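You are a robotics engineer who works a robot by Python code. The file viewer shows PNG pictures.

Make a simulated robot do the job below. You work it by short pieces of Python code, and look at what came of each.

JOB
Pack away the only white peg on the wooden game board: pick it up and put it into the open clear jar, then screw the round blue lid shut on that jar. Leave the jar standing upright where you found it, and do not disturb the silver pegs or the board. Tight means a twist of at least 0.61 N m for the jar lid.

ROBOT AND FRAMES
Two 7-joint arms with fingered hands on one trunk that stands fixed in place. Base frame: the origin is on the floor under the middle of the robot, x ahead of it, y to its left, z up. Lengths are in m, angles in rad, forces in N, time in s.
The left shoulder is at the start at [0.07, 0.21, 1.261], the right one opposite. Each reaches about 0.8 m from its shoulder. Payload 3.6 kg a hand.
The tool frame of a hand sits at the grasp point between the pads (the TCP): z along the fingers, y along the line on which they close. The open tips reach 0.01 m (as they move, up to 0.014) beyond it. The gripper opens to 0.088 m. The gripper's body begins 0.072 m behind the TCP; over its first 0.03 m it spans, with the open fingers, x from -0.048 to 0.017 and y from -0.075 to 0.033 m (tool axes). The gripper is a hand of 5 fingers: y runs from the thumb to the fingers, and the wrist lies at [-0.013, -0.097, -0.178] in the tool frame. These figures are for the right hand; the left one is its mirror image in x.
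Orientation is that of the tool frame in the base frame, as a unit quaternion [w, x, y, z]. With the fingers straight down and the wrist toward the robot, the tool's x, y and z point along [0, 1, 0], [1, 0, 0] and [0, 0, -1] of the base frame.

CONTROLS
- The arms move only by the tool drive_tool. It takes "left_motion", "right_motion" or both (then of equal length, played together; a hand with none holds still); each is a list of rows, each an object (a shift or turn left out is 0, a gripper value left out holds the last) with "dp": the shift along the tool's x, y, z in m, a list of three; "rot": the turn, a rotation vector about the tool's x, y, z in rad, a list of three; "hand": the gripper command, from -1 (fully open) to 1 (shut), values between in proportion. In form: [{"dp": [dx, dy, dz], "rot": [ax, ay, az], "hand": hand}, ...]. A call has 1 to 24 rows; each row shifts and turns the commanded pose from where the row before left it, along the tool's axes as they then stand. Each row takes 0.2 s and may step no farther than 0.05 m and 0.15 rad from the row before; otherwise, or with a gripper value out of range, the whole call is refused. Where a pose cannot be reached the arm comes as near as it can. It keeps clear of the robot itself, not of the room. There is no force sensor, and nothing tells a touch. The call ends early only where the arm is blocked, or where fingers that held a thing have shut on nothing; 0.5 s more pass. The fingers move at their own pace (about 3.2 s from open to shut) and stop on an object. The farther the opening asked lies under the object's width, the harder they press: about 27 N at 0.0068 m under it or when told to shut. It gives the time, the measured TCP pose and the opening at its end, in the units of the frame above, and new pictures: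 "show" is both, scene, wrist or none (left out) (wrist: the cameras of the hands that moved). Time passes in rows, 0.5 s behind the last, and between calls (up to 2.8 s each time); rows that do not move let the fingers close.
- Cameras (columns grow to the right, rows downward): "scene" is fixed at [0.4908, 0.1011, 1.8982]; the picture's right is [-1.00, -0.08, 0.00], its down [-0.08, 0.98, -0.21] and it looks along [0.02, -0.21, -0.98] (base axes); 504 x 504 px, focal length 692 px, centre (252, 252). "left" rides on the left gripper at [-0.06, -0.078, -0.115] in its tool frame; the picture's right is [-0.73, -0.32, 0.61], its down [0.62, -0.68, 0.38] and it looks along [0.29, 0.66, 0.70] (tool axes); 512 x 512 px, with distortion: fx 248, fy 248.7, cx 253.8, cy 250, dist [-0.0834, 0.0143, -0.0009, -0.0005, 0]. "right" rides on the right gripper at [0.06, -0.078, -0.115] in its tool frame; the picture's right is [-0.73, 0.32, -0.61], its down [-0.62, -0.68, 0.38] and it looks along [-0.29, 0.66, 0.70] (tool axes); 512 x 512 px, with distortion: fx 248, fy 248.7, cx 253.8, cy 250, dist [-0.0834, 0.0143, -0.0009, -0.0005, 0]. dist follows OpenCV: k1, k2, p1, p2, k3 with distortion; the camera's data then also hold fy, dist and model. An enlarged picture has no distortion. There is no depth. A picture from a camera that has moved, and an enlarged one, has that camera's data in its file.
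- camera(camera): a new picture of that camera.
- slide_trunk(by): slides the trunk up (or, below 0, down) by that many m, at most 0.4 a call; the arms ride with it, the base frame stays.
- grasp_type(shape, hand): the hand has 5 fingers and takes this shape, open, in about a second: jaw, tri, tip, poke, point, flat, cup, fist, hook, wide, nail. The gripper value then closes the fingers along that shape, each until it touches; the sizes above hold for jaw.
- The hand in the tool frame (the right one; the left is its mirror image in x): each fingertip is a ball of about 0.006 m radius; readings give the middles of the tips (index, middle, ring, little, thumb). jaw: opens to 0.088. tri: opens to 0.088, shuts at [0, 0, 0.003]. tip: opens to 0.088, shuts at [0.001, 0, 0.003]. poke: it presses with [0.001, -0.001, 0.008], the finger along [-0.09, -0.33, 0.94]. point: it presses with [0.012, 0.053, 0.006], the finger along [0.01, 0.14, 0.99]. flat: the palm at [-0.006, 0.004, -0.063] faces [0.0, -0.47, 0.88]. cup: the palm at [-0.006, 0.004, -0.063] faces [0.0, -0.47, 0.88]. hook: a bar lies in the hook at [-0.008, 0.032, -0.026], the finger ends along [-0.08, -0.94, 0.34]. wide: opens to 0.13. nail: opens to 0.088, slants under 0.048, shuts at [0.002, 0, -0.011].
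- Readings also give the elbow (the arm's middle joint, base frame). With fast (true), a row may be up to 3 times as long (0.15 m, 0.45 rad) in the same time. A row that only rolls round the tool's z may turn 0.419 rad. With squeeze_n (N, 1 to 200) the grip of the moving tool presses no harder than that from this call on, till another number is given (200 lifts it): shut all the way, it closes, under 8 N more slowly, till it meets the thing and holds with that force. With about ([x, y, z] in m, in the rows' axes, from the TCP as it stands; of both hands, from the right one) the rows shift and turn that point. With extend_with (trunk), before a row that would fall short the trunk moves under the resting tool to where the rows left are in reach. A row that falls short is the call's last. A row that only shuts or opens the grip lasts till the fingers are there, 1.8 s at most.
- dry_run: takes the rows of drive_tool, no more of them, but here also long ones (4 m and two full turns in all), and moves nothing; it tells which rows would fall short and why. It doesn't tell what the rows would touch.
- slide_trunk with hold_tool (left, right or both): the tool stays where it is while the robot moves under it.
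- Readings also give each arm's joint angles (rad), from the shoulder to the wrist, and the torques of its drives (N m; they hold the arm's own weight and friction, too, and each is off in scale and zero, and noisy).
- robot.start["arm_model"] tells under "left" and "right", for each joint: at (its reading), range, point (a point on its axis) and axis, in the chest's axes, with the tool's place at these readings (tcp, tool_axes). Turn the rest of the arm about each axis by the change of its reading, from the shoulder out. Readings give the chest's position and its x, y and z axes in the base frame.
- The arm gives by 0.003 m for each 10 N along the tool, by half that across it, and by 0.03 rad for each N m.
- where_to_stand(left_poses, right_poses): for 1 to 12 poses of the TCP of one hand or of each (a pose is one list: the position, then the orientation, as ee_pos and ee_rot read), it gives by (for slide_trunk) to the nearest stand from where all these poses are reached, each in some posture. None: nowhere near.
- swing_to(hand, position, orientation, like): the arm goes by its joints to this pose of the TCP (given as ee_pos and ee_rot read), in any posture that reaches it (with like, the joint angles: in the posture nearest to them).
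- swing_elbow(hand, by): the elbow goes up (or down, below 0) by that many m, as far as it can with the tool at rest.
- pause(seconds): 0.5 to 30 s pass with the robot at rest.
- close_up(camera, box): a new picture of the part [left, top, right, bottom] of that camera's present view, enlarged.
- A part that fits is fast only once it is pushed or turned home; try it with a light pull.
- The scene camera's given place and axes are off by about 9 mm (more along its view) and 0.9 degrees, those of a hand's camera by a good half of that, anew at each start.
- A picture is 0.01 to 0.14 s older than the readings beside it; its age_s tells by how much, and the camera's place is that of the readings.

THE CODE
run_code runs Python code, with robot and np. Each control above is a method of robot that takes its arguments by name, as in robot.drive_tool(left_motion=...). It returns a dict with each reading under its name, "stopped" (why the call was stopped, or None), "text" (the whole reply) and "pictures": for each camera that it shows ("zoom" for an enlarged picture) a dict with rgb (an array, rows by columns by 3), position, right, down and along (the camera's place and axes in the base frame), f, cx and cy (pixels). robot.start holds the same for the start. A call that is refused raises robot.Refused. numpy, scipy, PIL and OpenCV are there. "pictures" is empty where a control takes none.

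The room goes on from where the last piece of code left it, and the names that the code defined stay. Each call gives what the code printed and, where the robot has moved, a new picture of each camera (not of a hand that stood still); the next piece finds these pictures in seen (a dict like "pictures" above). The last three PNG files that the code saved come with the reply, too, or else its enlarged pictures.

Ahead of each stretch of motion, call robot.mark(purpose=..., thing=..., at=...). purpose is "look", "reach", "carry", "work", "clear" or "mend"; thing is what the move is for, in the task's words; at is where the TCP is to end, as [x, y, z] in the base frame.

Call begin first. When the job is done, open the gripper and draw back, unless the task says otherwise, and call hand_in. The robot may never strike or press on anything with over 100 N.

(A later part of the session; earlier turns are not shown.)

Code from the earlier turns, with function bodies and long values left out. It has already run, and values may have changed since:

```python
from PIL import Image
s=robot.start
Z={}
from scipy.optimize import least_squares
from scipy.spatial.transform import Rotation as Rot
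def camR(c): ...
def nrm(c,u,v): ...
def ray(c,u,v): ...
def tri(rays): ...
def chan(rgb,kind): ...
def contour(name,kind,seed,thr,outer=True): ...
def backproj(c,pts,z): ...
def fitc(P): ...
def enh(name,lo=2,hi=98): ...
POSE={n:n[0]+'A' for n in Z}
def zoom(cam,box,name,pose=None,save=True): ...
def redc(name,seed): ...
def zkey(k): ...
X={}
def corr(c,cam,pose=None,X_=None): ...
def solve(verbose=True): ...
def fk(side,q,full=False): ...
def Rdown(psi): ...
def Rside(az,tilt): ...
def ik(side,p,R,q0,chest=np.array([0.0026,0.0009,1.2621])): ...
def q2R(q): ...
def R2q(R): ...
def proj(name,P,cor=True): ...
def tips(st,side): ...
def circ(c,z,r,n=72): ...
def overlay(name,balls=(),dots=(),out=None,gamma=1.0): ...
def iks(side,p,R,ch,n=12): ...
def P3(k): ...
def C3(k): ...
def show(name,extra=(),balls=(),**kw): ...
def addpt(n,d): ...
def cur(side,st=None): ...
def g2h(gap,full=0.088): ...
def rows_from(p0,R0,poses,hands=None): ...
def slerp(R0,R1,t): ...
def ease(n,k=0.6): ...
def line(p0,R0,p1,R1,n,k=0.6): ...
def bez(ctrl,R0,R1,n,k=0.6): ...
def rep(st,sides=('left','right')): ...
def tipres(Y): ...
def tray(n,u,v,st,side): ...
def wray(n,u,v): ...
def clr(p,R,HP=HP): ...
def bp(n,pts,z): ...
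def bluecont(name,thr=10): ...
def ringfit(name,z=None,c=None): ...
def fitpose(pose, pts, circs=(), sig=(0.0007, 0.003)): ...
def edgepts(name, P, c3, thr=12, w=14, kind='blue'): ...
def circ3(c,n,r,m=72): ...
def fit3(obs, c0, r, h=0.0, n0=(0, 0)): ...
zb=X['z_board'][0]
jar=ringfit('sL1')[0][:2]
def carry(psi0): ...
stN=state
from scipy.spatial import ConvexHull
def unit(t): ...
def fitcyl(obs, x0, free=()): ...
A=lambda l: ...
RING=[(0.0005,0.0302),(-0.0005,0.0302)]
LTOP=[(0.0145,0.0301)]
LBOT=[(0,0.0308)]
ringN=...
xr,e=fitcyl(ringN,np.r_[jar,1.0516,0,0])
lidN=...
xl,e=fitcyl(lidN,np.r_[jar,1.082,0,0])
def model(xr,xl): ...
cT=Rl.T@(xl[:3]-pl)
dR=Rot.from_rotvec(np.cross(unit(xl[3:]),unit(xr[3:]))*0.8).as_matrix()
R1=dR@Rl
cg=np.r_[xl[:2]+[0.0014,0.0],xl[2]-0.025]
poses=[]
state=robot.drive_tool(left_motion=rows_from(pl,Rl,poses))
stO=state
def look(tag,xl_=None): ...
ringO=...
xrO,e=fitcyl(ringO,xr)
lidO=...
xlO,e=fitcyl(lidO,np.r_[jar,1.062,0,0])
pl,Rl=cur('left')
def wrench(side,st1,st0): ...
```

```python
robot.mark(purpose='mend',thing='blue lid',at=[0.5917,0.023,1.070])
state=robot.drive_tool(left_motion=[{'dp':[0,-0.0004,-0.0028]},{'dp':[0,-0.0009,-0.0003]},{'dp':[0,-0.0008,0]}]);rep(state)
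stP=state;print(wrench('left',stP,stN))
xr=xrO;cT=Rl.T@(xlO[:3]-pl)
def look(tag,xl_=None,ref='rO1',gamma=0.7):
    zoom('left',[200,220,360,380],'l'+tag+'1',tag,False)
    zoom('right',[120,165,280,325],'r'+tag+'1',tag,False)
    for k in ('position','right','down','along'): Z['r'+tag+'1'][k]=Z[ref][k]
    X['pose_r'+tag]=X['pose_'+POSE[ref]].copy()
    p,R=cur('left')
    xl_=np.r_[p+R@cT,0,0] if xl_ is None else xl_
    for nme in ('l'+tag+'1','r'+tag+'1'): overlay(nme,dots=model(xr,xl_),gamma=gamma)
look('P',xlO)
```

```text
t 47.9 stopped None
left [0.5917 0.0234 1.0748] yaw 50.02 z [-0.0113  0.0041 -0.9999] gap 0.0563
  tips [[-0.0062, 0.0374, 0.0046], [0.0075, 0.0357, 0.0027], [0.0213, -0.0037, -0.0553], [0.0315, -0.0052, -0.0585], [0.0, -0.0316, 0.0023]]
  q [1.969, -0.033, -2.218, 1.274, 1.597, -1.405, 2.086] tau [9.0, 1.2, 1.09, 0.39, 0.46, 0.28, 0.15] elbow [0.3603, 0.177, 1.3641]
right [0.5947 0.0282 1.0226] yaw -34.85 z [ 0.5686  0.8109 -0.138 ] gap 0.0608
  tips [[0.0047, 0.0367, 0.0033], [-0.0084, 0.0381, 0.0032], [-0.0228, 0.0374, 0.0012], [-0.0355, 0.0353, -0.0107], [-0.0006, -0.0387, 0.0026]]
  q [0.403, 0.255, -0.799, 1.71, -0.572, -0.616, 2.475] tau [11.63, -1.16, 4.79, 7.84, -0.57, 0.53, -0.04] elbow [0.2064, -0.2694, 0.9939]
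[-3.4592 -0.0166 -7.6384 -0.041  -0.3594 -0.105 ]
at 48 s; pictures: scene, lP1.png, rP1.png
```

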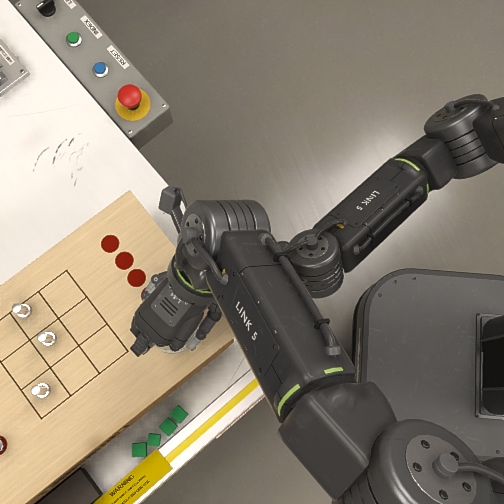

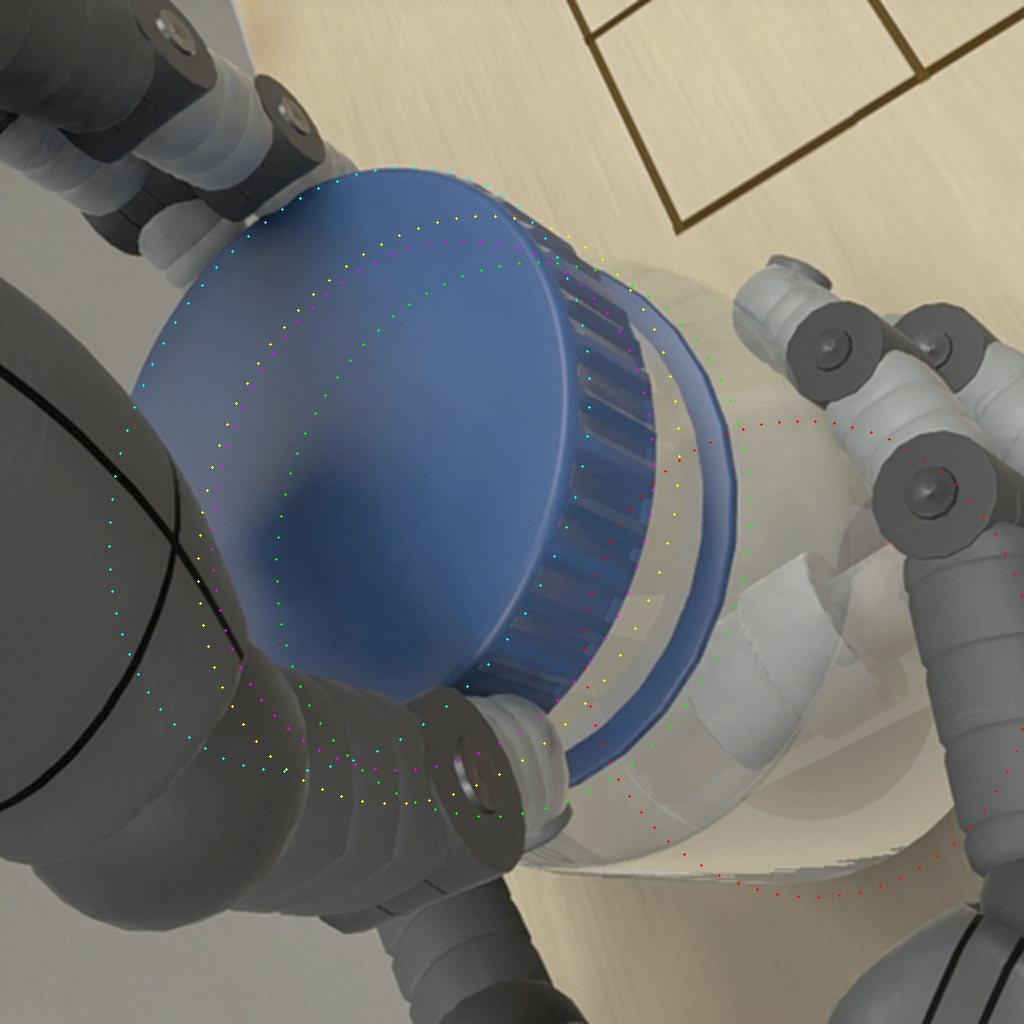

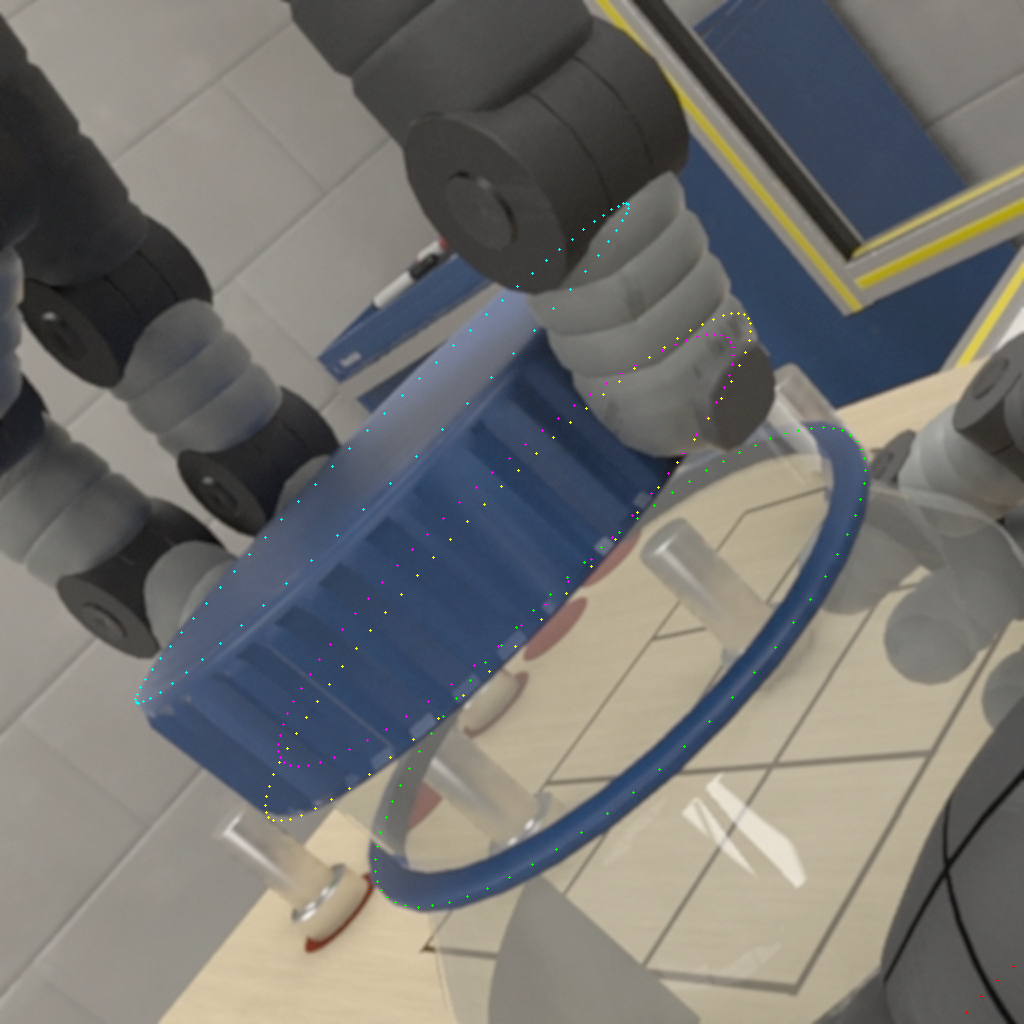

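```python
zoom('right',[135,260,205,330],'rP2','P',False);overlay('rP2',gamma=0.7)
zoom('right',[200,195,265,260],'rP3','P',False);overlay('rP3',gamma=0.7)
zoom('scene',[125,300,205,380],'sP2','P',False);overlay('sP2',gamma=0.7)
```

```text
at 48 s; pictures: rP2.png, rP3.png, sP2.png
```

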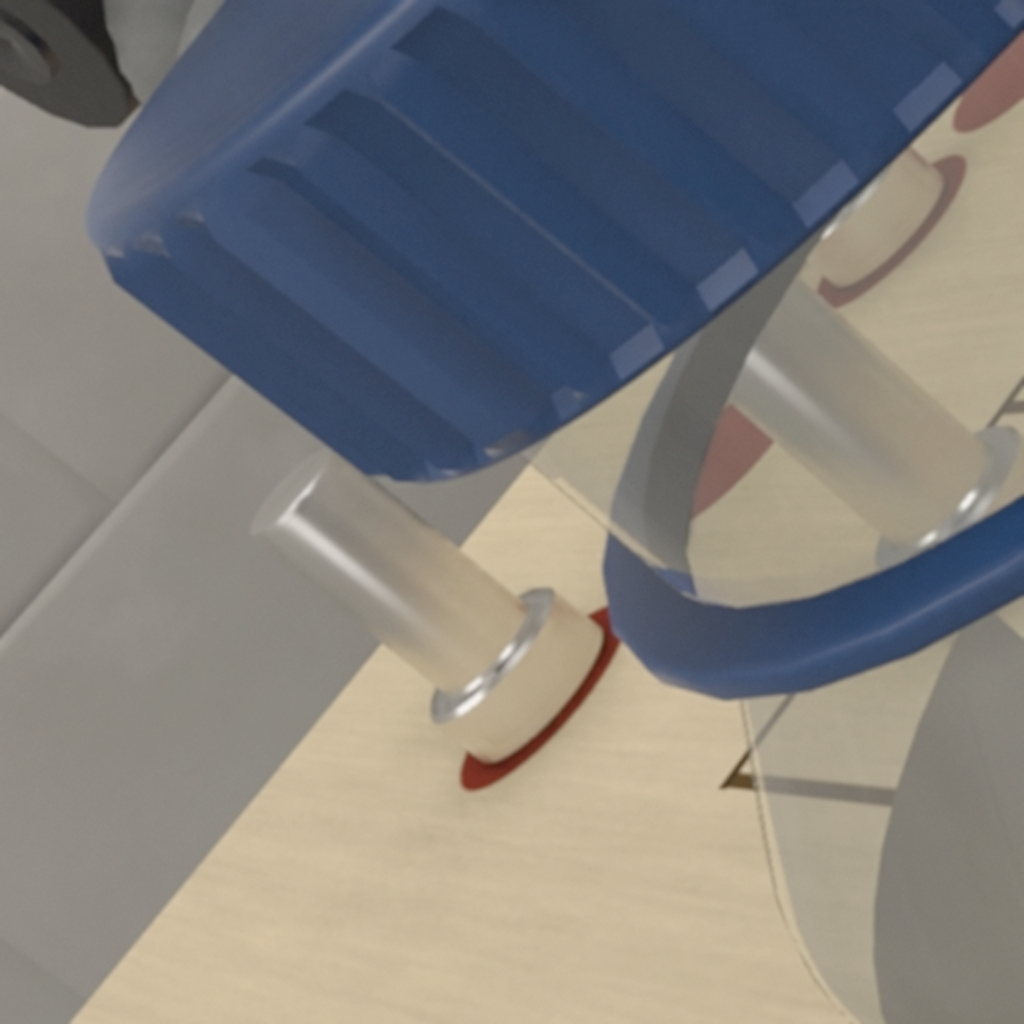

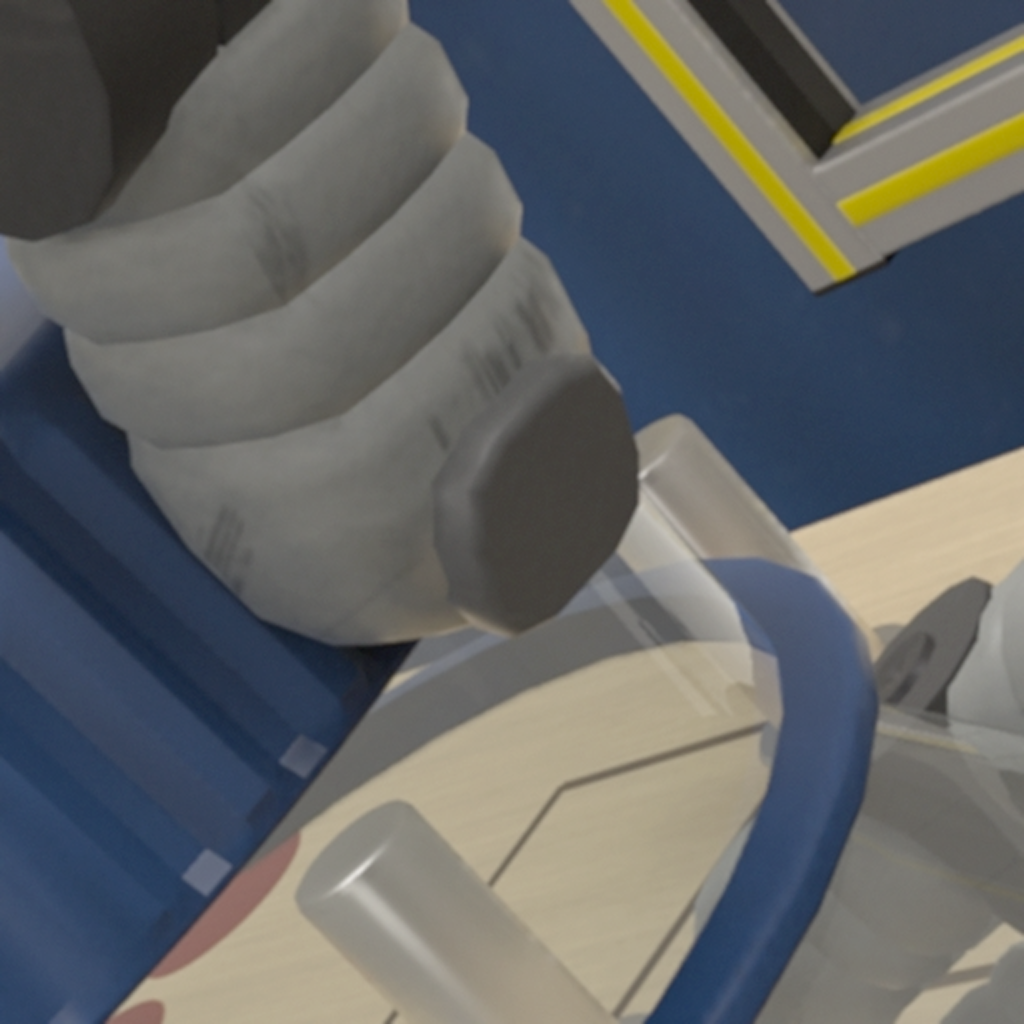

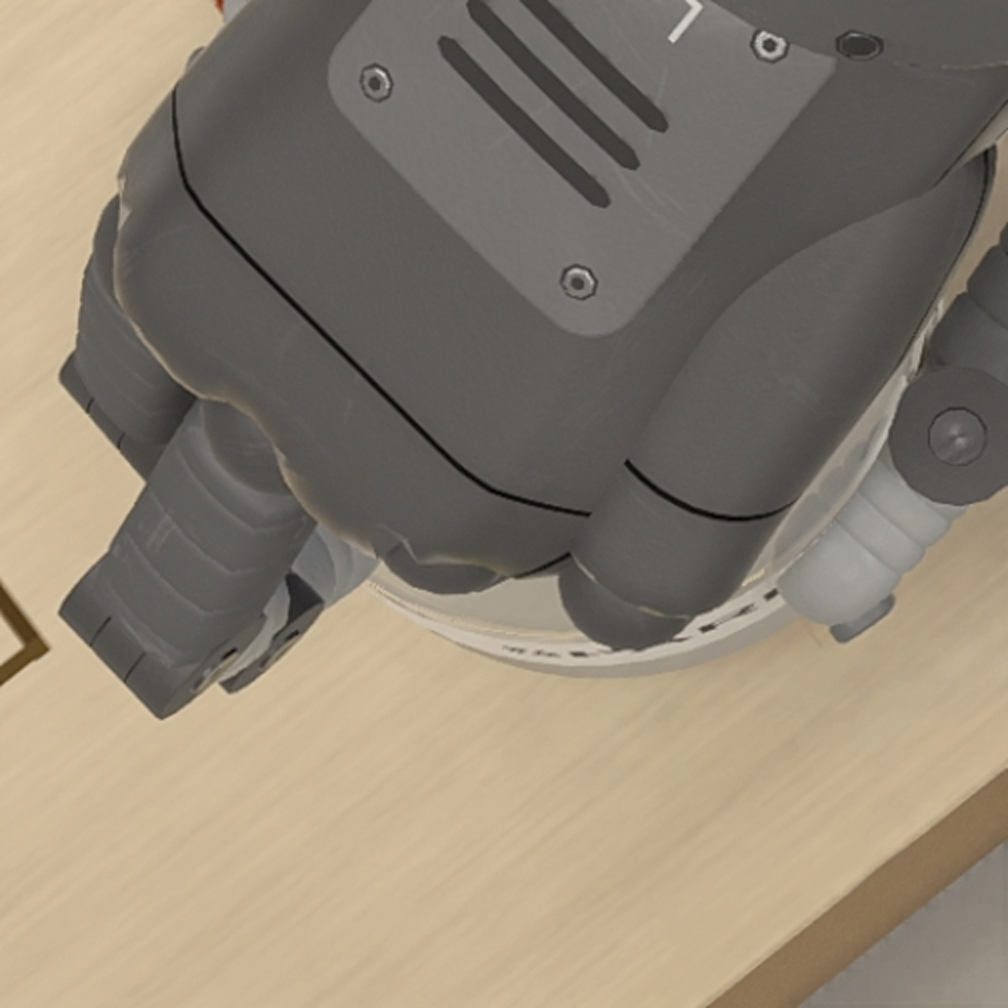

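```python
state=robot.drive_tool(left_motion=[{'dp':[0,0,-0.002]},{'dp':[0,-0.0005,-0.001]},{'dp':[0,-0.0004,0]}]);rep(state)
stQ=state;print(wrench('left',stQ,stN))
look('Q',xlO)
```

```text
t 49.0 stopped None
left [0.5917 0.0231 1.0742] yaw 50.01 z [-0.0099  0.0079 -0.9999] gap 0.056
  tips [[-0.0062, 0.0374, 0.0046], [0.0075, 0.0357, 0.0027], [0.0213, -0.0037, -0.0553], [0.0315, -0.0052, -0.0585], [-0.001, -0.031, 0.0018]]
  q [1.97, -0.037, -2.22, 1.281, 1.593, -1.41, 2.094] tau [13.46, 1.17, 2.9, -1.99, -0.26, 0.03, 0.13] elbow [0.3593, 0.1752, 1.3647]
right [0.5966 0.0279 1.0235] yaw -34.95 z [ 0.5704  0.8098 -0.1373] gap 0.0609
  tips [[0.0056, 0.0369, 0.0035], [-0.0084, 0.0381, 0.0032], [-0.0228, 0.0374, 0.0012], [-0.0355, 0.0353, -0.0107], [-0.0006, -0.0387, 0.0026]]
  q [0.405, 0.257, -0.799, 1.714, -0.572, -0.62, 2.473] tau [9.84, -1.28, 3.51, 6.69, -0.35, 0.38, -0.08] elbow [0.2057, -0.2709, 0.9944]
[ 1.6926 -4.535   1.1168  0.695   0.6161  0.4596]
at 49 s; pictures: scene, lQ1.png, rQ1.png
```

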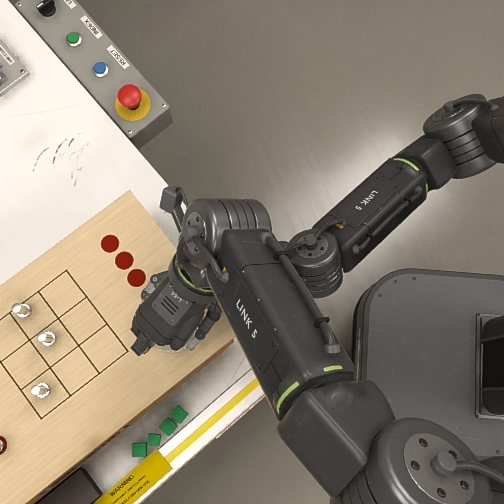

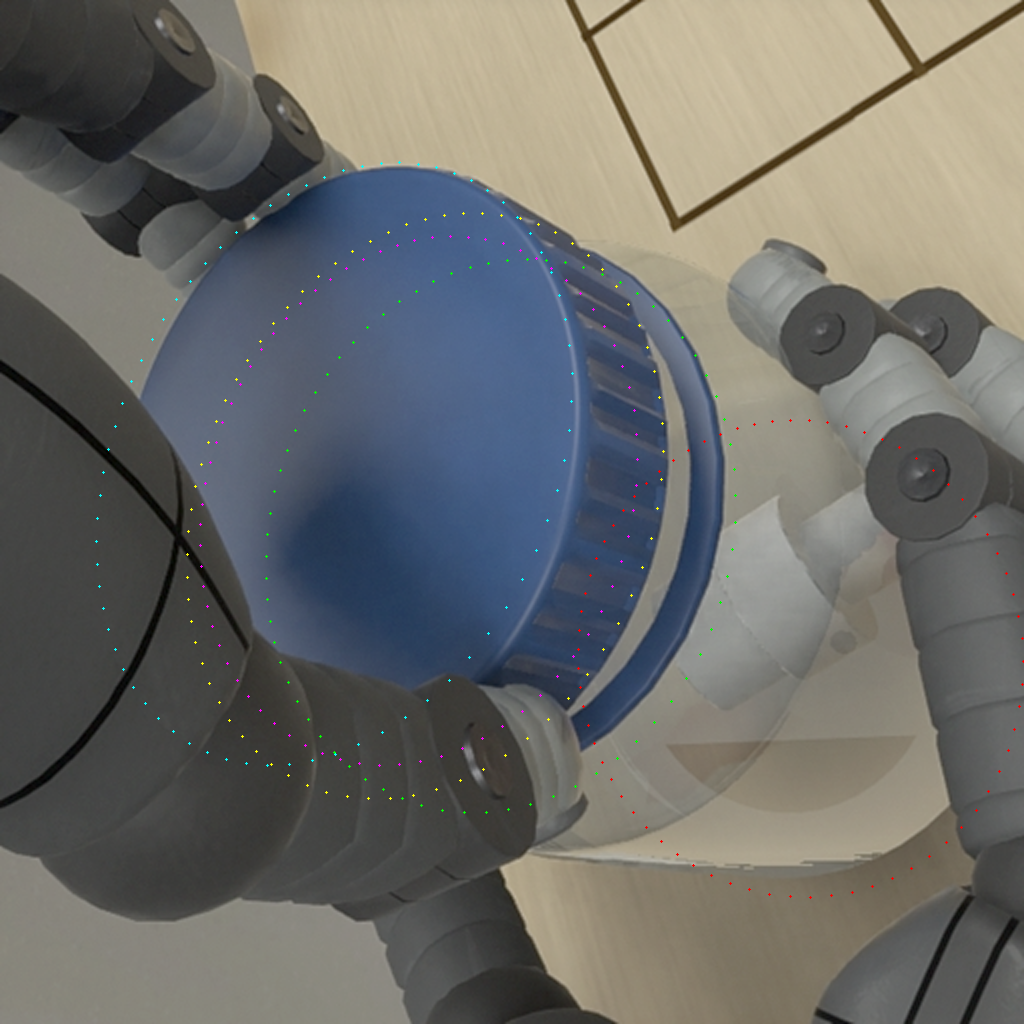

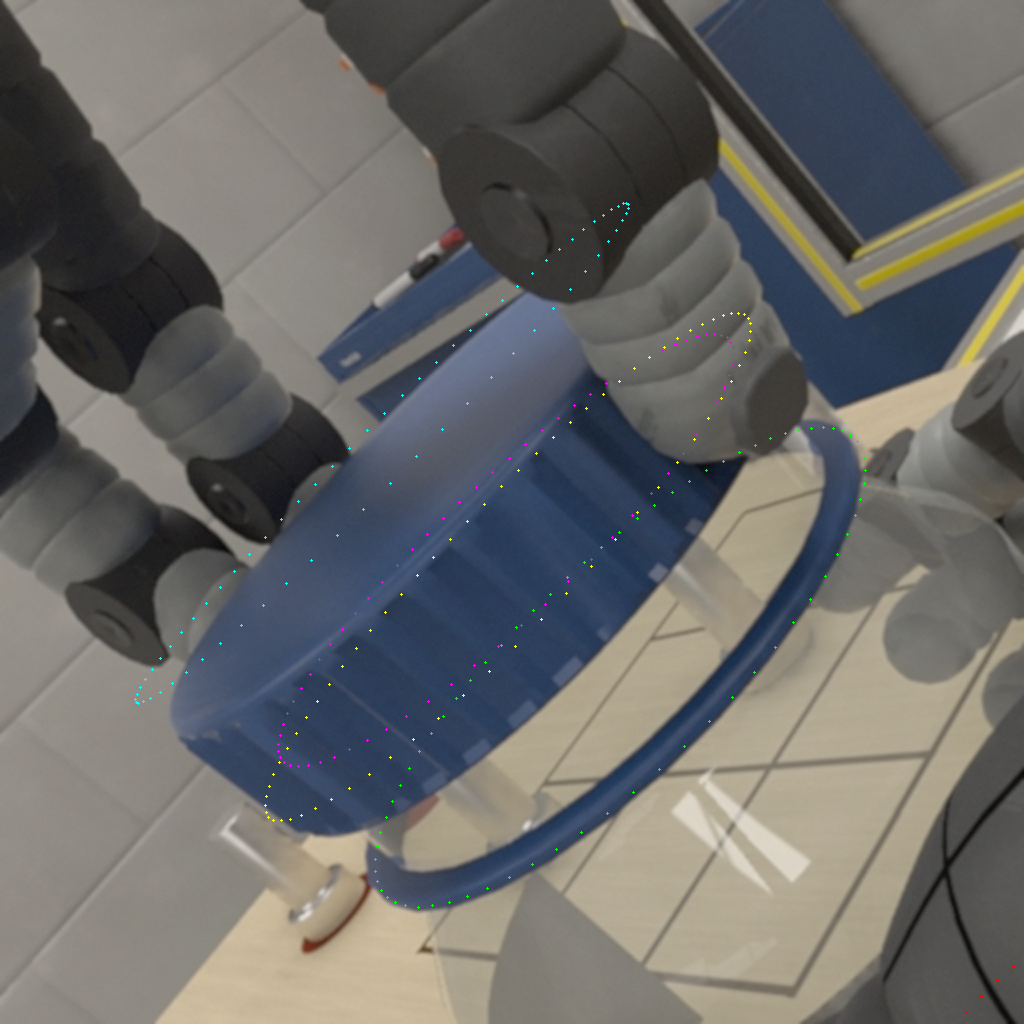

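```python
robot.mark(purpose='carry',thing='blue lid',at=[0.592,0.0235,1.071])
state=robot.drive_tool(left_motion=[{'dp':[0,0.0003,0.0015]},{'dp':[0,0.0002,0.0015]}]);rep(state)
stR=state;print(wrench('left',stR,stN))
cT=np.array([0.0005,0.0032,0.0125])
look('R')
```

```text
t 49.7 stopped None
left [0.5914 0.0236 1.0709] yaw 50.01 z [-0.0073  0.0091 -0.9999] gap 0.056
  tips [[-0.0062, 0.0374, 0.0046], [0.0075, 0.0357, 0.0027], [0.0213, -0.0037, -0.0553], [0.0315, -0.0052, -0.0585], [-0.001, -0.031, 0.0018]]
  q [1.965, -0.037, -2.222, 1.279, 1.59, -1.407, 2.096] tau [12.77, 1.48, 2.32, -1.41, -0.21, 0.04, 0.21] elbow [0.3599, 0.1772, 1.363]
right [0.5965 0.0279 1.0232] yaw -34.91 z [ 0.5697  0.8098 -0.1399] gap 0.0612
  tips [[0.0051, 0.0366, 0.0028], [-0.0084, 0.0381, 0.0032], [-0.0228, 0.0374, 0.0012], [-0.0348, 0.0334, -0.0109], [0.0008, -0.0389, 0.0022]]
  q [0.405, 0.257, -0.799, 1.712, -0.574, -0.618, 2.471] tau [10.53, -1.54, 3.69, 6.34, -0.39, 0.44, 0.09] elbow [0.2057, -0.2709, 0.9944]
[-0.8362 -2.0321 -0.5237  0.3088  0.0428  0.1804]
at 50 s; pictures: scene, lR1.png, rR1.png
```

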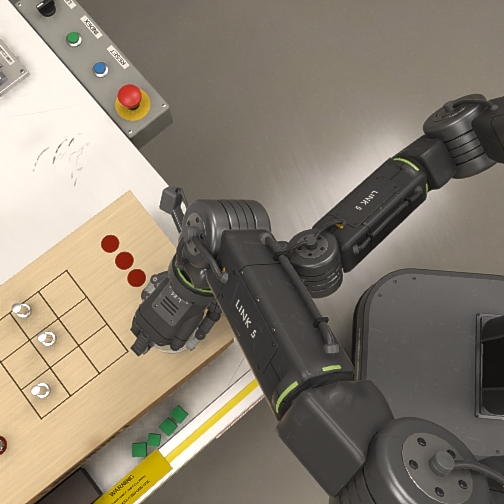

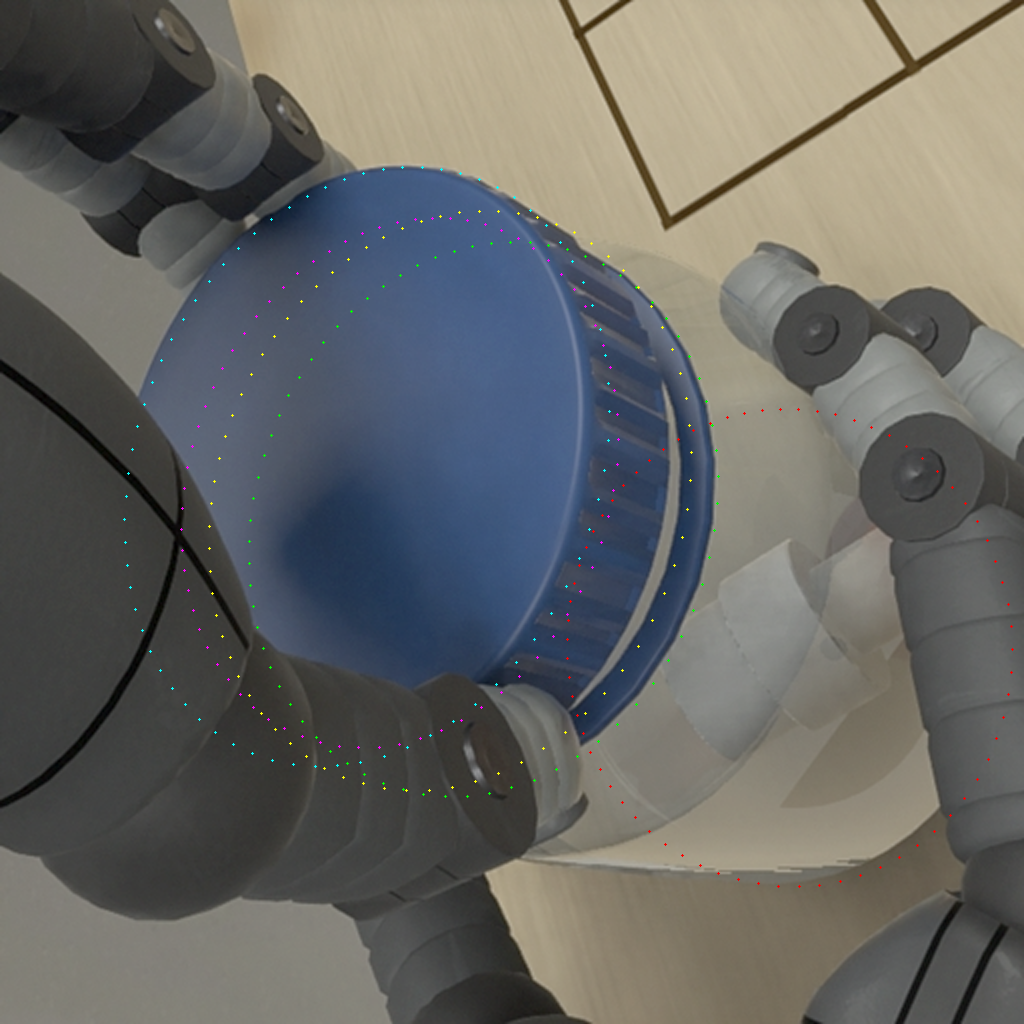

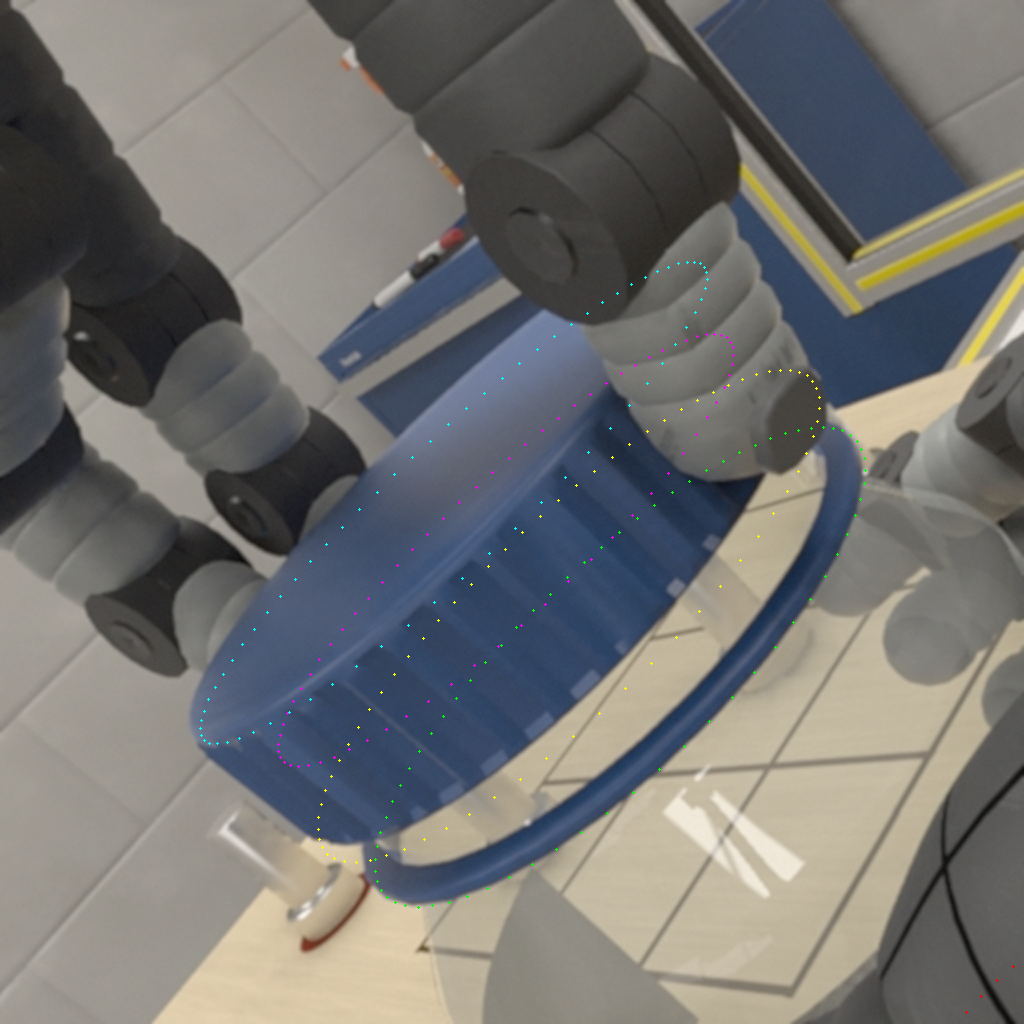

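```python
state=robot.drive_tool(left_motion=[{'dp':[0,0.0002,0.0018]},{'dp':[0,0.0001,0.0017]}]);rep(state)
stS=state;print(wrench('left',stS,stN))
cT=np.array([0.0005,0.0032,0.0105])
look('S')
```

```text
t 50.2 stopped None
left [0.5922 0.0236 1.0709] yaw 50.23 z [-0.0067  0.0109 -0.9999] gap 0.0558
  tips [[-0.0062, 0.0374, 0.0046], [0.0069, 0.0362, 0.0035], [0.0213, -0.0037, -0.0553], [0.0315, -0.0052, -0.0585], [-0.0012, -0.03, 0.0033]]
  q [1.96, -0.04, -2.224, 1.274, 1.587, -1.407, 2.1] tau [10.76, 0.52, 2.29, -1.02, 0.21, 0.54, 0.18] elbow [0.3621, 0.1764, 1.3635]
right [0.5951 0.0279 1.0217] yaw -34.97 z [ 0.5708  0.809  -0.1406] gap 0.0611
  tips [[0.0051, 0.0366, 0.0028], [-0.0084, 0.0381, 0.0032], [-0.0228, 0.0374, 0.0012], [-0.0348, 0.0334, -0.0109], [0.0008, -0.0389, 0.0022]]
  q [0.403, 0.257, -0.799, 1.712, -0.574, -0.62, 2.471] tau [11.54, -2.59, 3.59, 7.37, -0.42, 0.64, 0.16] elbow [0.205, -0.2698, 0.9923]
[ 1.9032 -5.0817 -4.569   0.5474  0.521   0.4356]
at 50 s; pictures: scene, lS1.png, rS1.png
```

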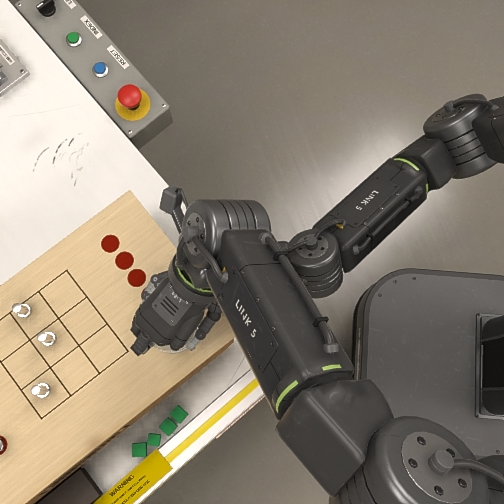

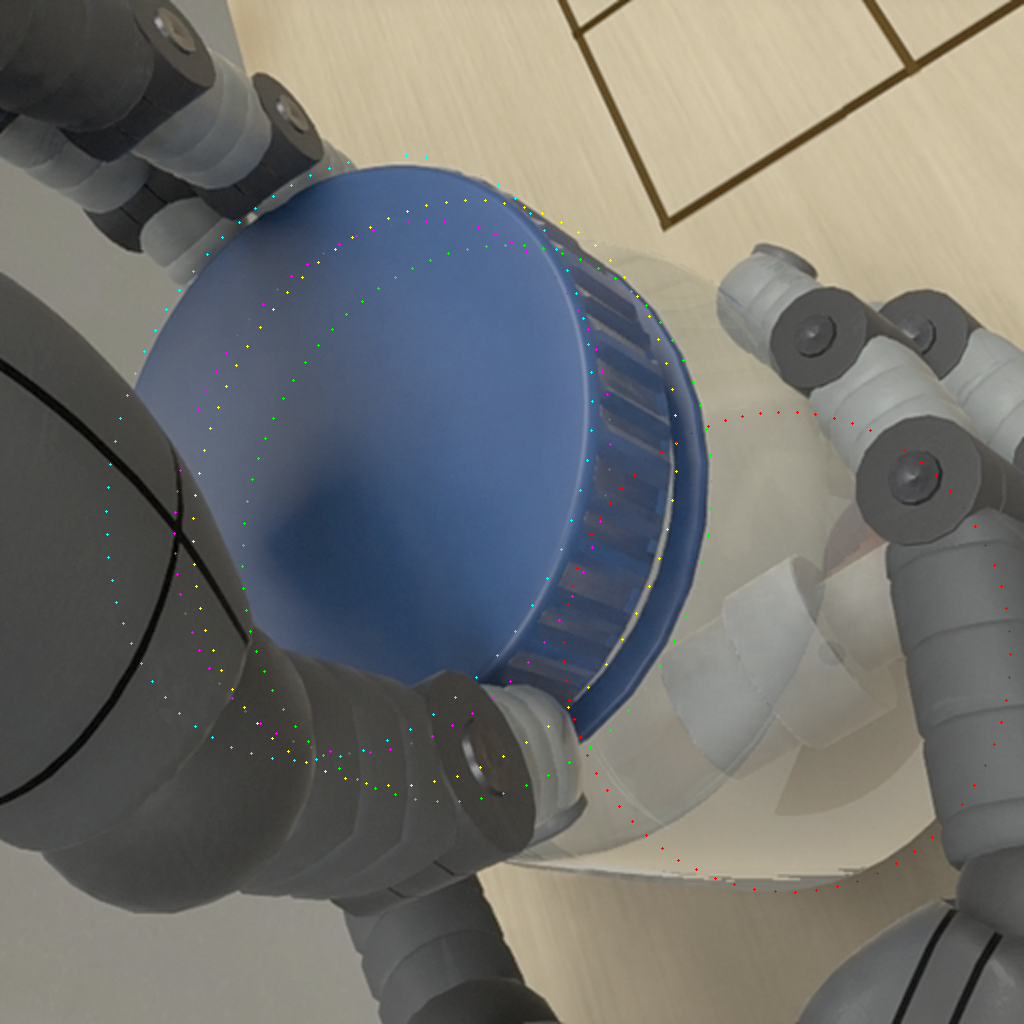

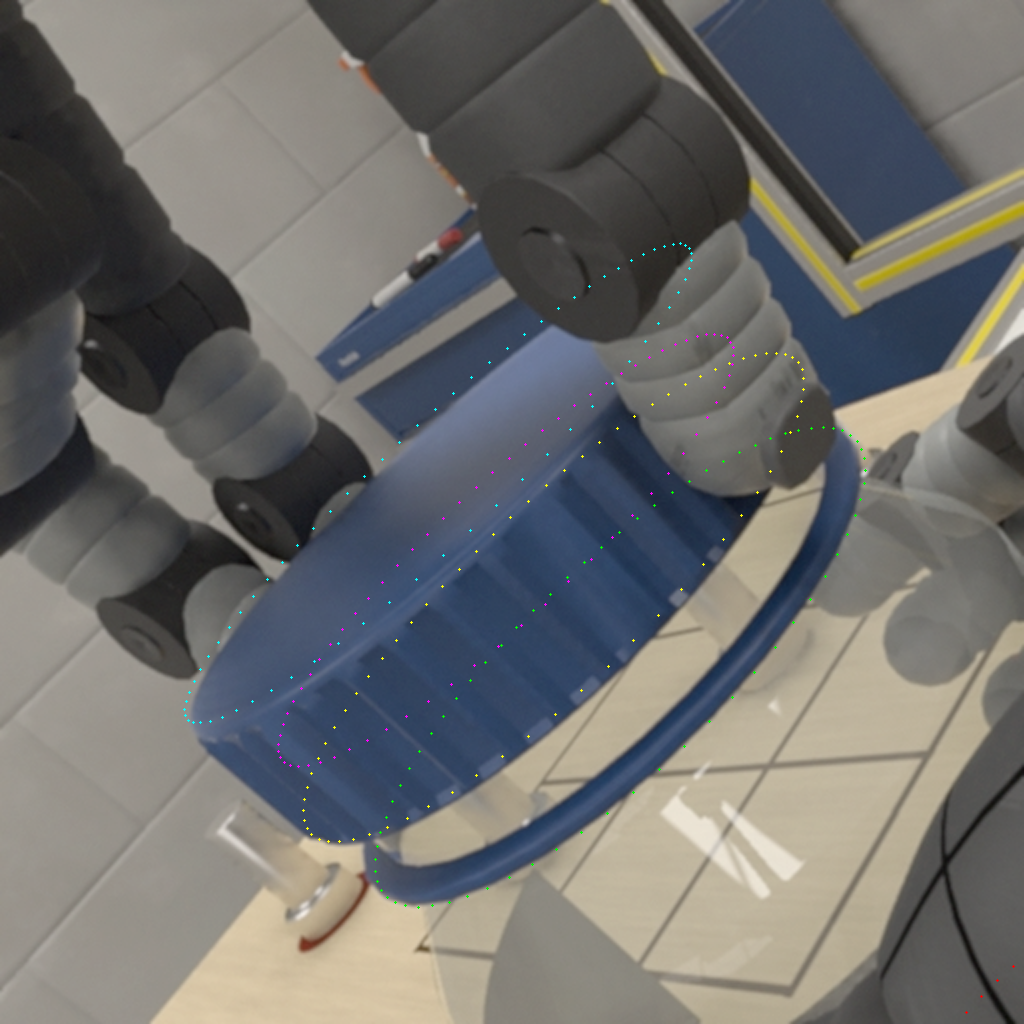

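```python
def twist(p0,R0,c,ang,n,dz=0.0,dxy=(0,0),k=0.25):
    out=[]
    for i,t in enumerate(ease(n,k)):
        Q=Rot.from_rotvec([0,0,-ang*t]).as_matrix()
        out.append((c+Q@(p0-c)+np.r_[np.array(dxy)*min(1,(i+1)/4),-dz*t],Q@R0))
    return out
p0,R0=cur('left');c=p0+R0@np.array([0.0003,0.0032,0.004]);print(c)
poses=twist(p0,R0,c,np.radians(150),21,dz=0.0012,dxy=(0.0002,0.0011))
rows=rows_from(p0,R0,poses)
d=robot.dry_run(left_motion=rows);print(d['text'])
if 'fall short' not in d['text']:
    robot.mark(purpose='work',thing='blue lid',at=poses[-1][0].tolist())
    state=robot.drive_tool(left_motion=rows);print(poses[-1][0]);rep(state)
    stT=state;look('T')
    zoom('scene',[110,265,220,375],'sT1','T',False);overlay('sT1',dots=[circ(jar,1.0516,0.0304)])
```

```text
[0.594  0.0263 1.0669]
every row is in reach
left fingertips at the last pose, as now bent (base frame): [[0.581, -0.005, 1.06], [0.594, -0.006, 1.062], [0.614, 0.032, 1.12], [0.624, 0.031, 1.124], [0.598, 0.061, 1.061]]
[0.5944 0.0306 1.0697]
t 54.8 stopped None
left [0.5934 0.0309 1.0663] yaw -99.76 z [ 0.0151 -0.0113 -0.9998] gap 0.0569
  tips [[-0.0062, 0.0374, 0.0046], [0.0069, 0.0362, 0.0035], [0.0207, -0.0024, -0.0546], [0.0315, -0.0052, -0.0585], [-0.0008, -0.0309, 0.0031]]
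  q [1.576, 0.332, -1.641, 0.997, 2.21, -1.218, -1.21] tau [11.79, -0.41, 2.03, 1.01, 0.19, -0.02, 0.09] elbow [0.3701, 0.2831, 1.2612]
right [0.5954 0.0298 1.0221] yaw -35.02 z [ 0.5712  0.8087 -0.1404] gap 0.0611
  tips [[0.0051, 0.0366, 0.0028], [-0.0084, 0.0381, 0.0032], [-0.0228, 0.0374, 0.0012], [-0.0366, 0.0344, -0.0099], [-0.0006, -0.0395, 0.0025]]
  q [0.405, 0.255, -0.799, 1.712, -0.574, -0.621, 2.471] tau [11.94, -0.96, 4.62, 7.74, -0.49, 0.54, 0.09] elbow [0.2078, -0.2666, 0.9909]
at 55 s; pictures: scene, left, lT1.png, rT1.png, sT1.png
```

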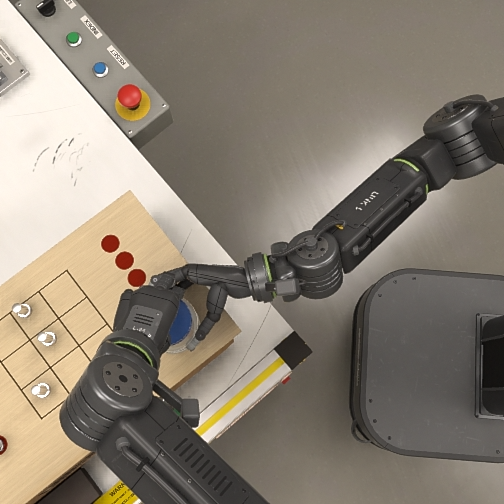

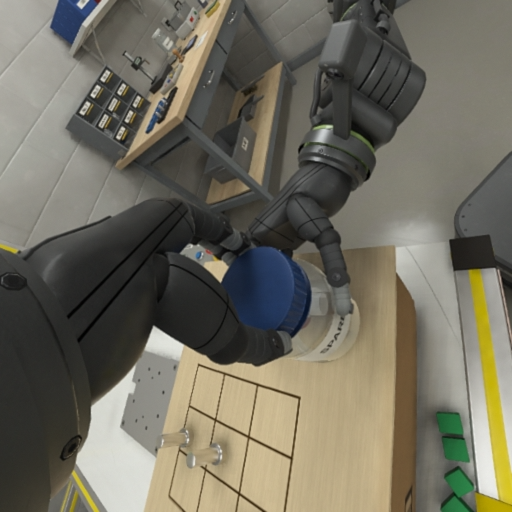

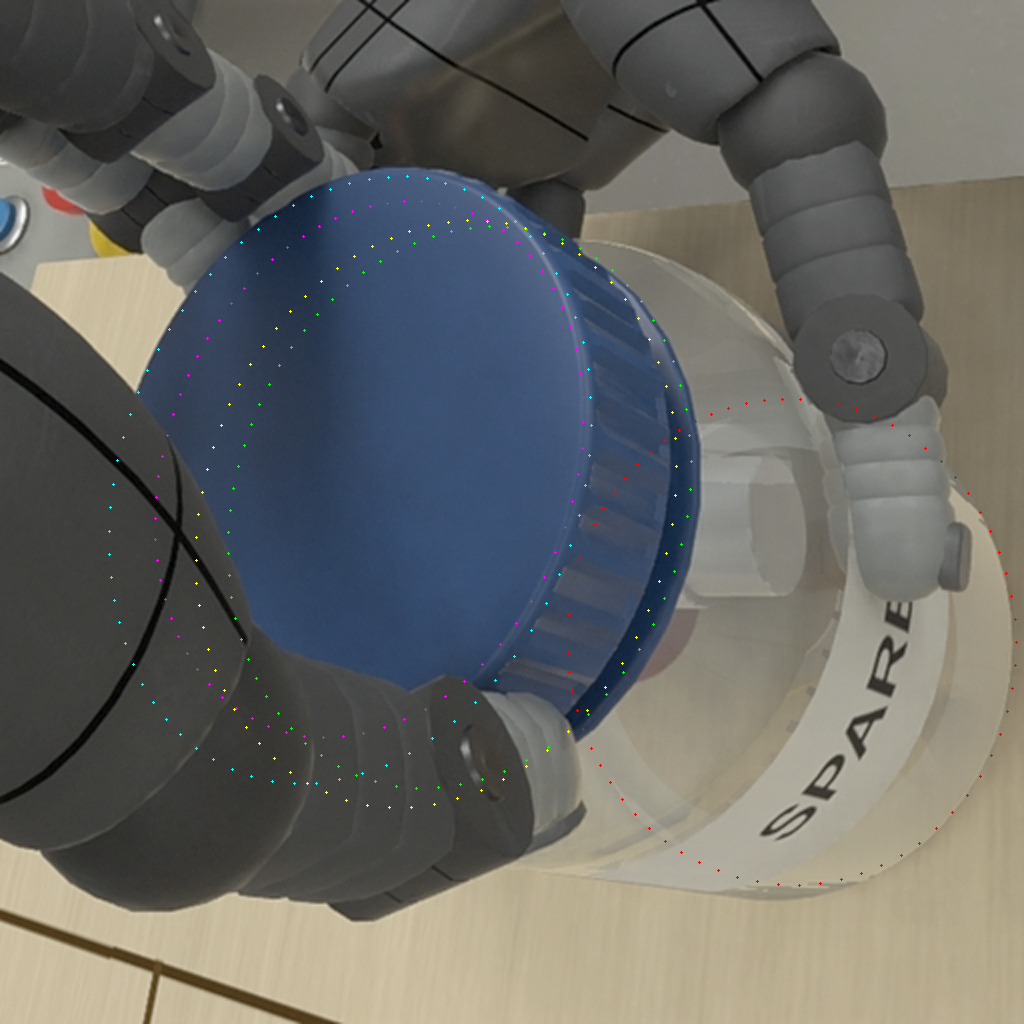

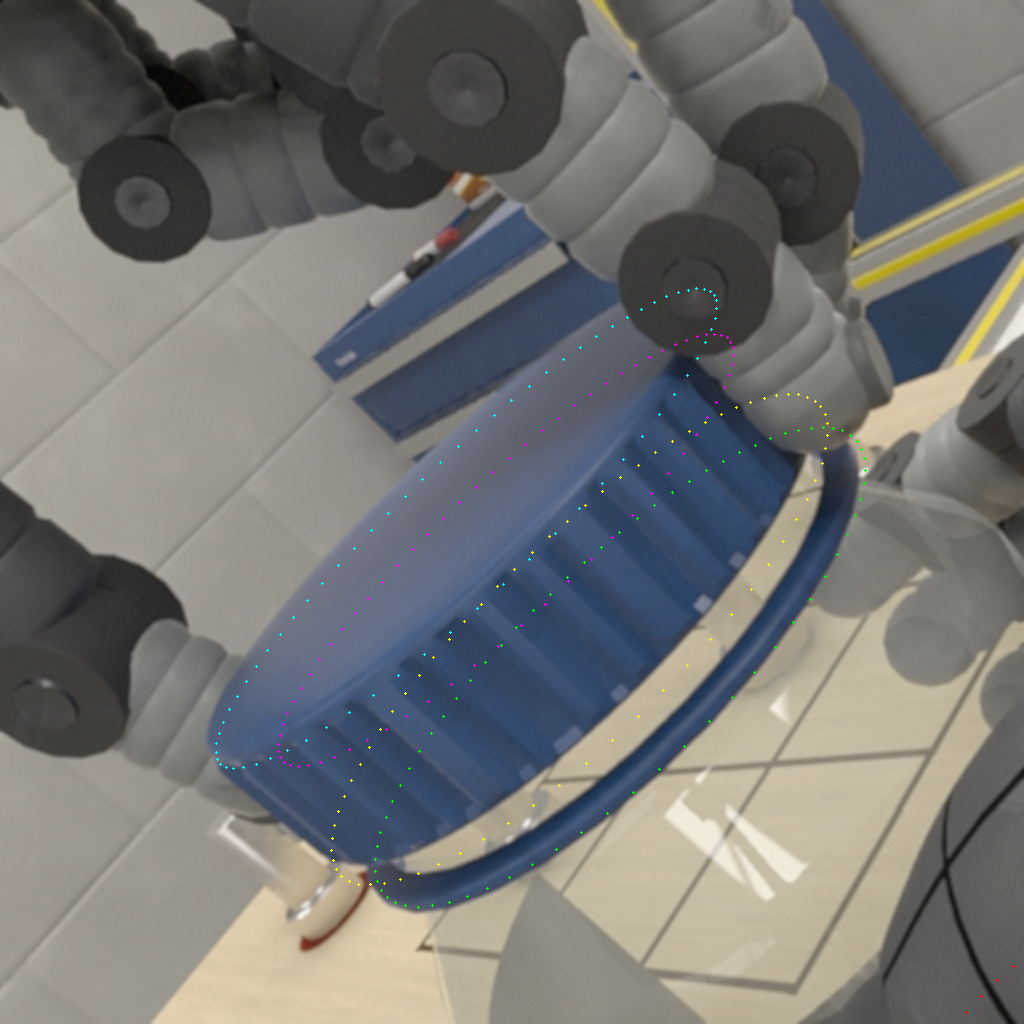

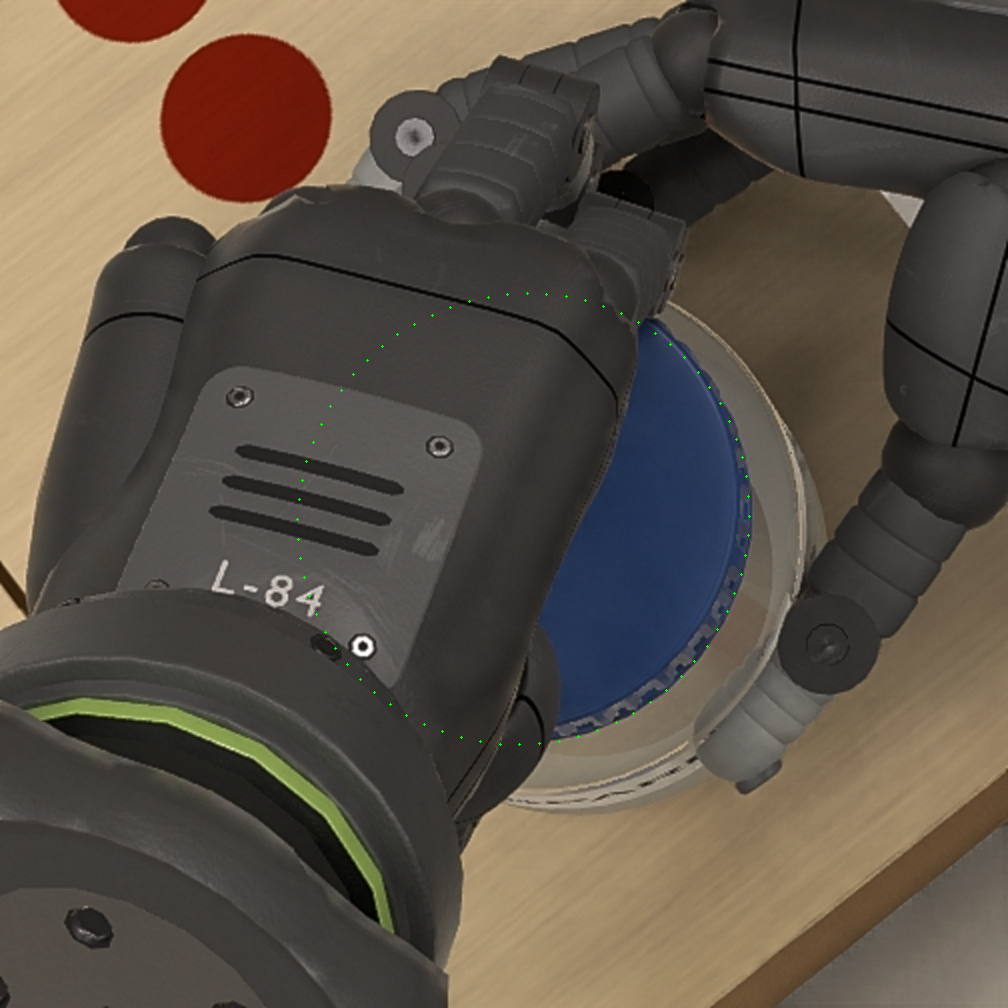

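```python
def boardcheck(tag):
    zoom('scene',[80,210,230,430],'s'+tag+'b',tag,False)
    a=Z['s0']['rgb'].astype(np.float32).mean(2);b=Z['s'+tag+'b']['rgb'].astype(np.float32).mean(2)
    im=np.stack([a/a.mean(),b/b.mean()*0.8,b/b.mean()*0.8],2);im=np.clip(im*150,0,255).astype(np.uint8)
    Image.fromarray(im).resize((1008,1008),Image.BICUBIC).save('cmp.png')
    for nm,sd in [('red2',(181,116)),('red3',(209,156))]:
        print(nm,fitc(bp('s'+tag+'b',redc('s'+tag+'b',sd),zb))[:2]-fitc(bp('s0',redc('s0',sd),zb))[:2])
boardcheck('T')
cam=robot.camera(camera='scene')['pictures']['scene']['rgb'].astype(float).mean(2);a=s['pictures']['scene']['rgb'].astype(float).mean(2)
Image.fromarray(np.clip(np.stack([a,cam,cam],2),0,255).astype(np.uint8)).resize((1008,1008),Image.BICUBIC).save('cmp2.png')
```

```text
red2 [-0.0004 -0.0004]
red3 [-0.026   0.0535]
at 55 s; pictures: cmp.png, cmp2.png
```

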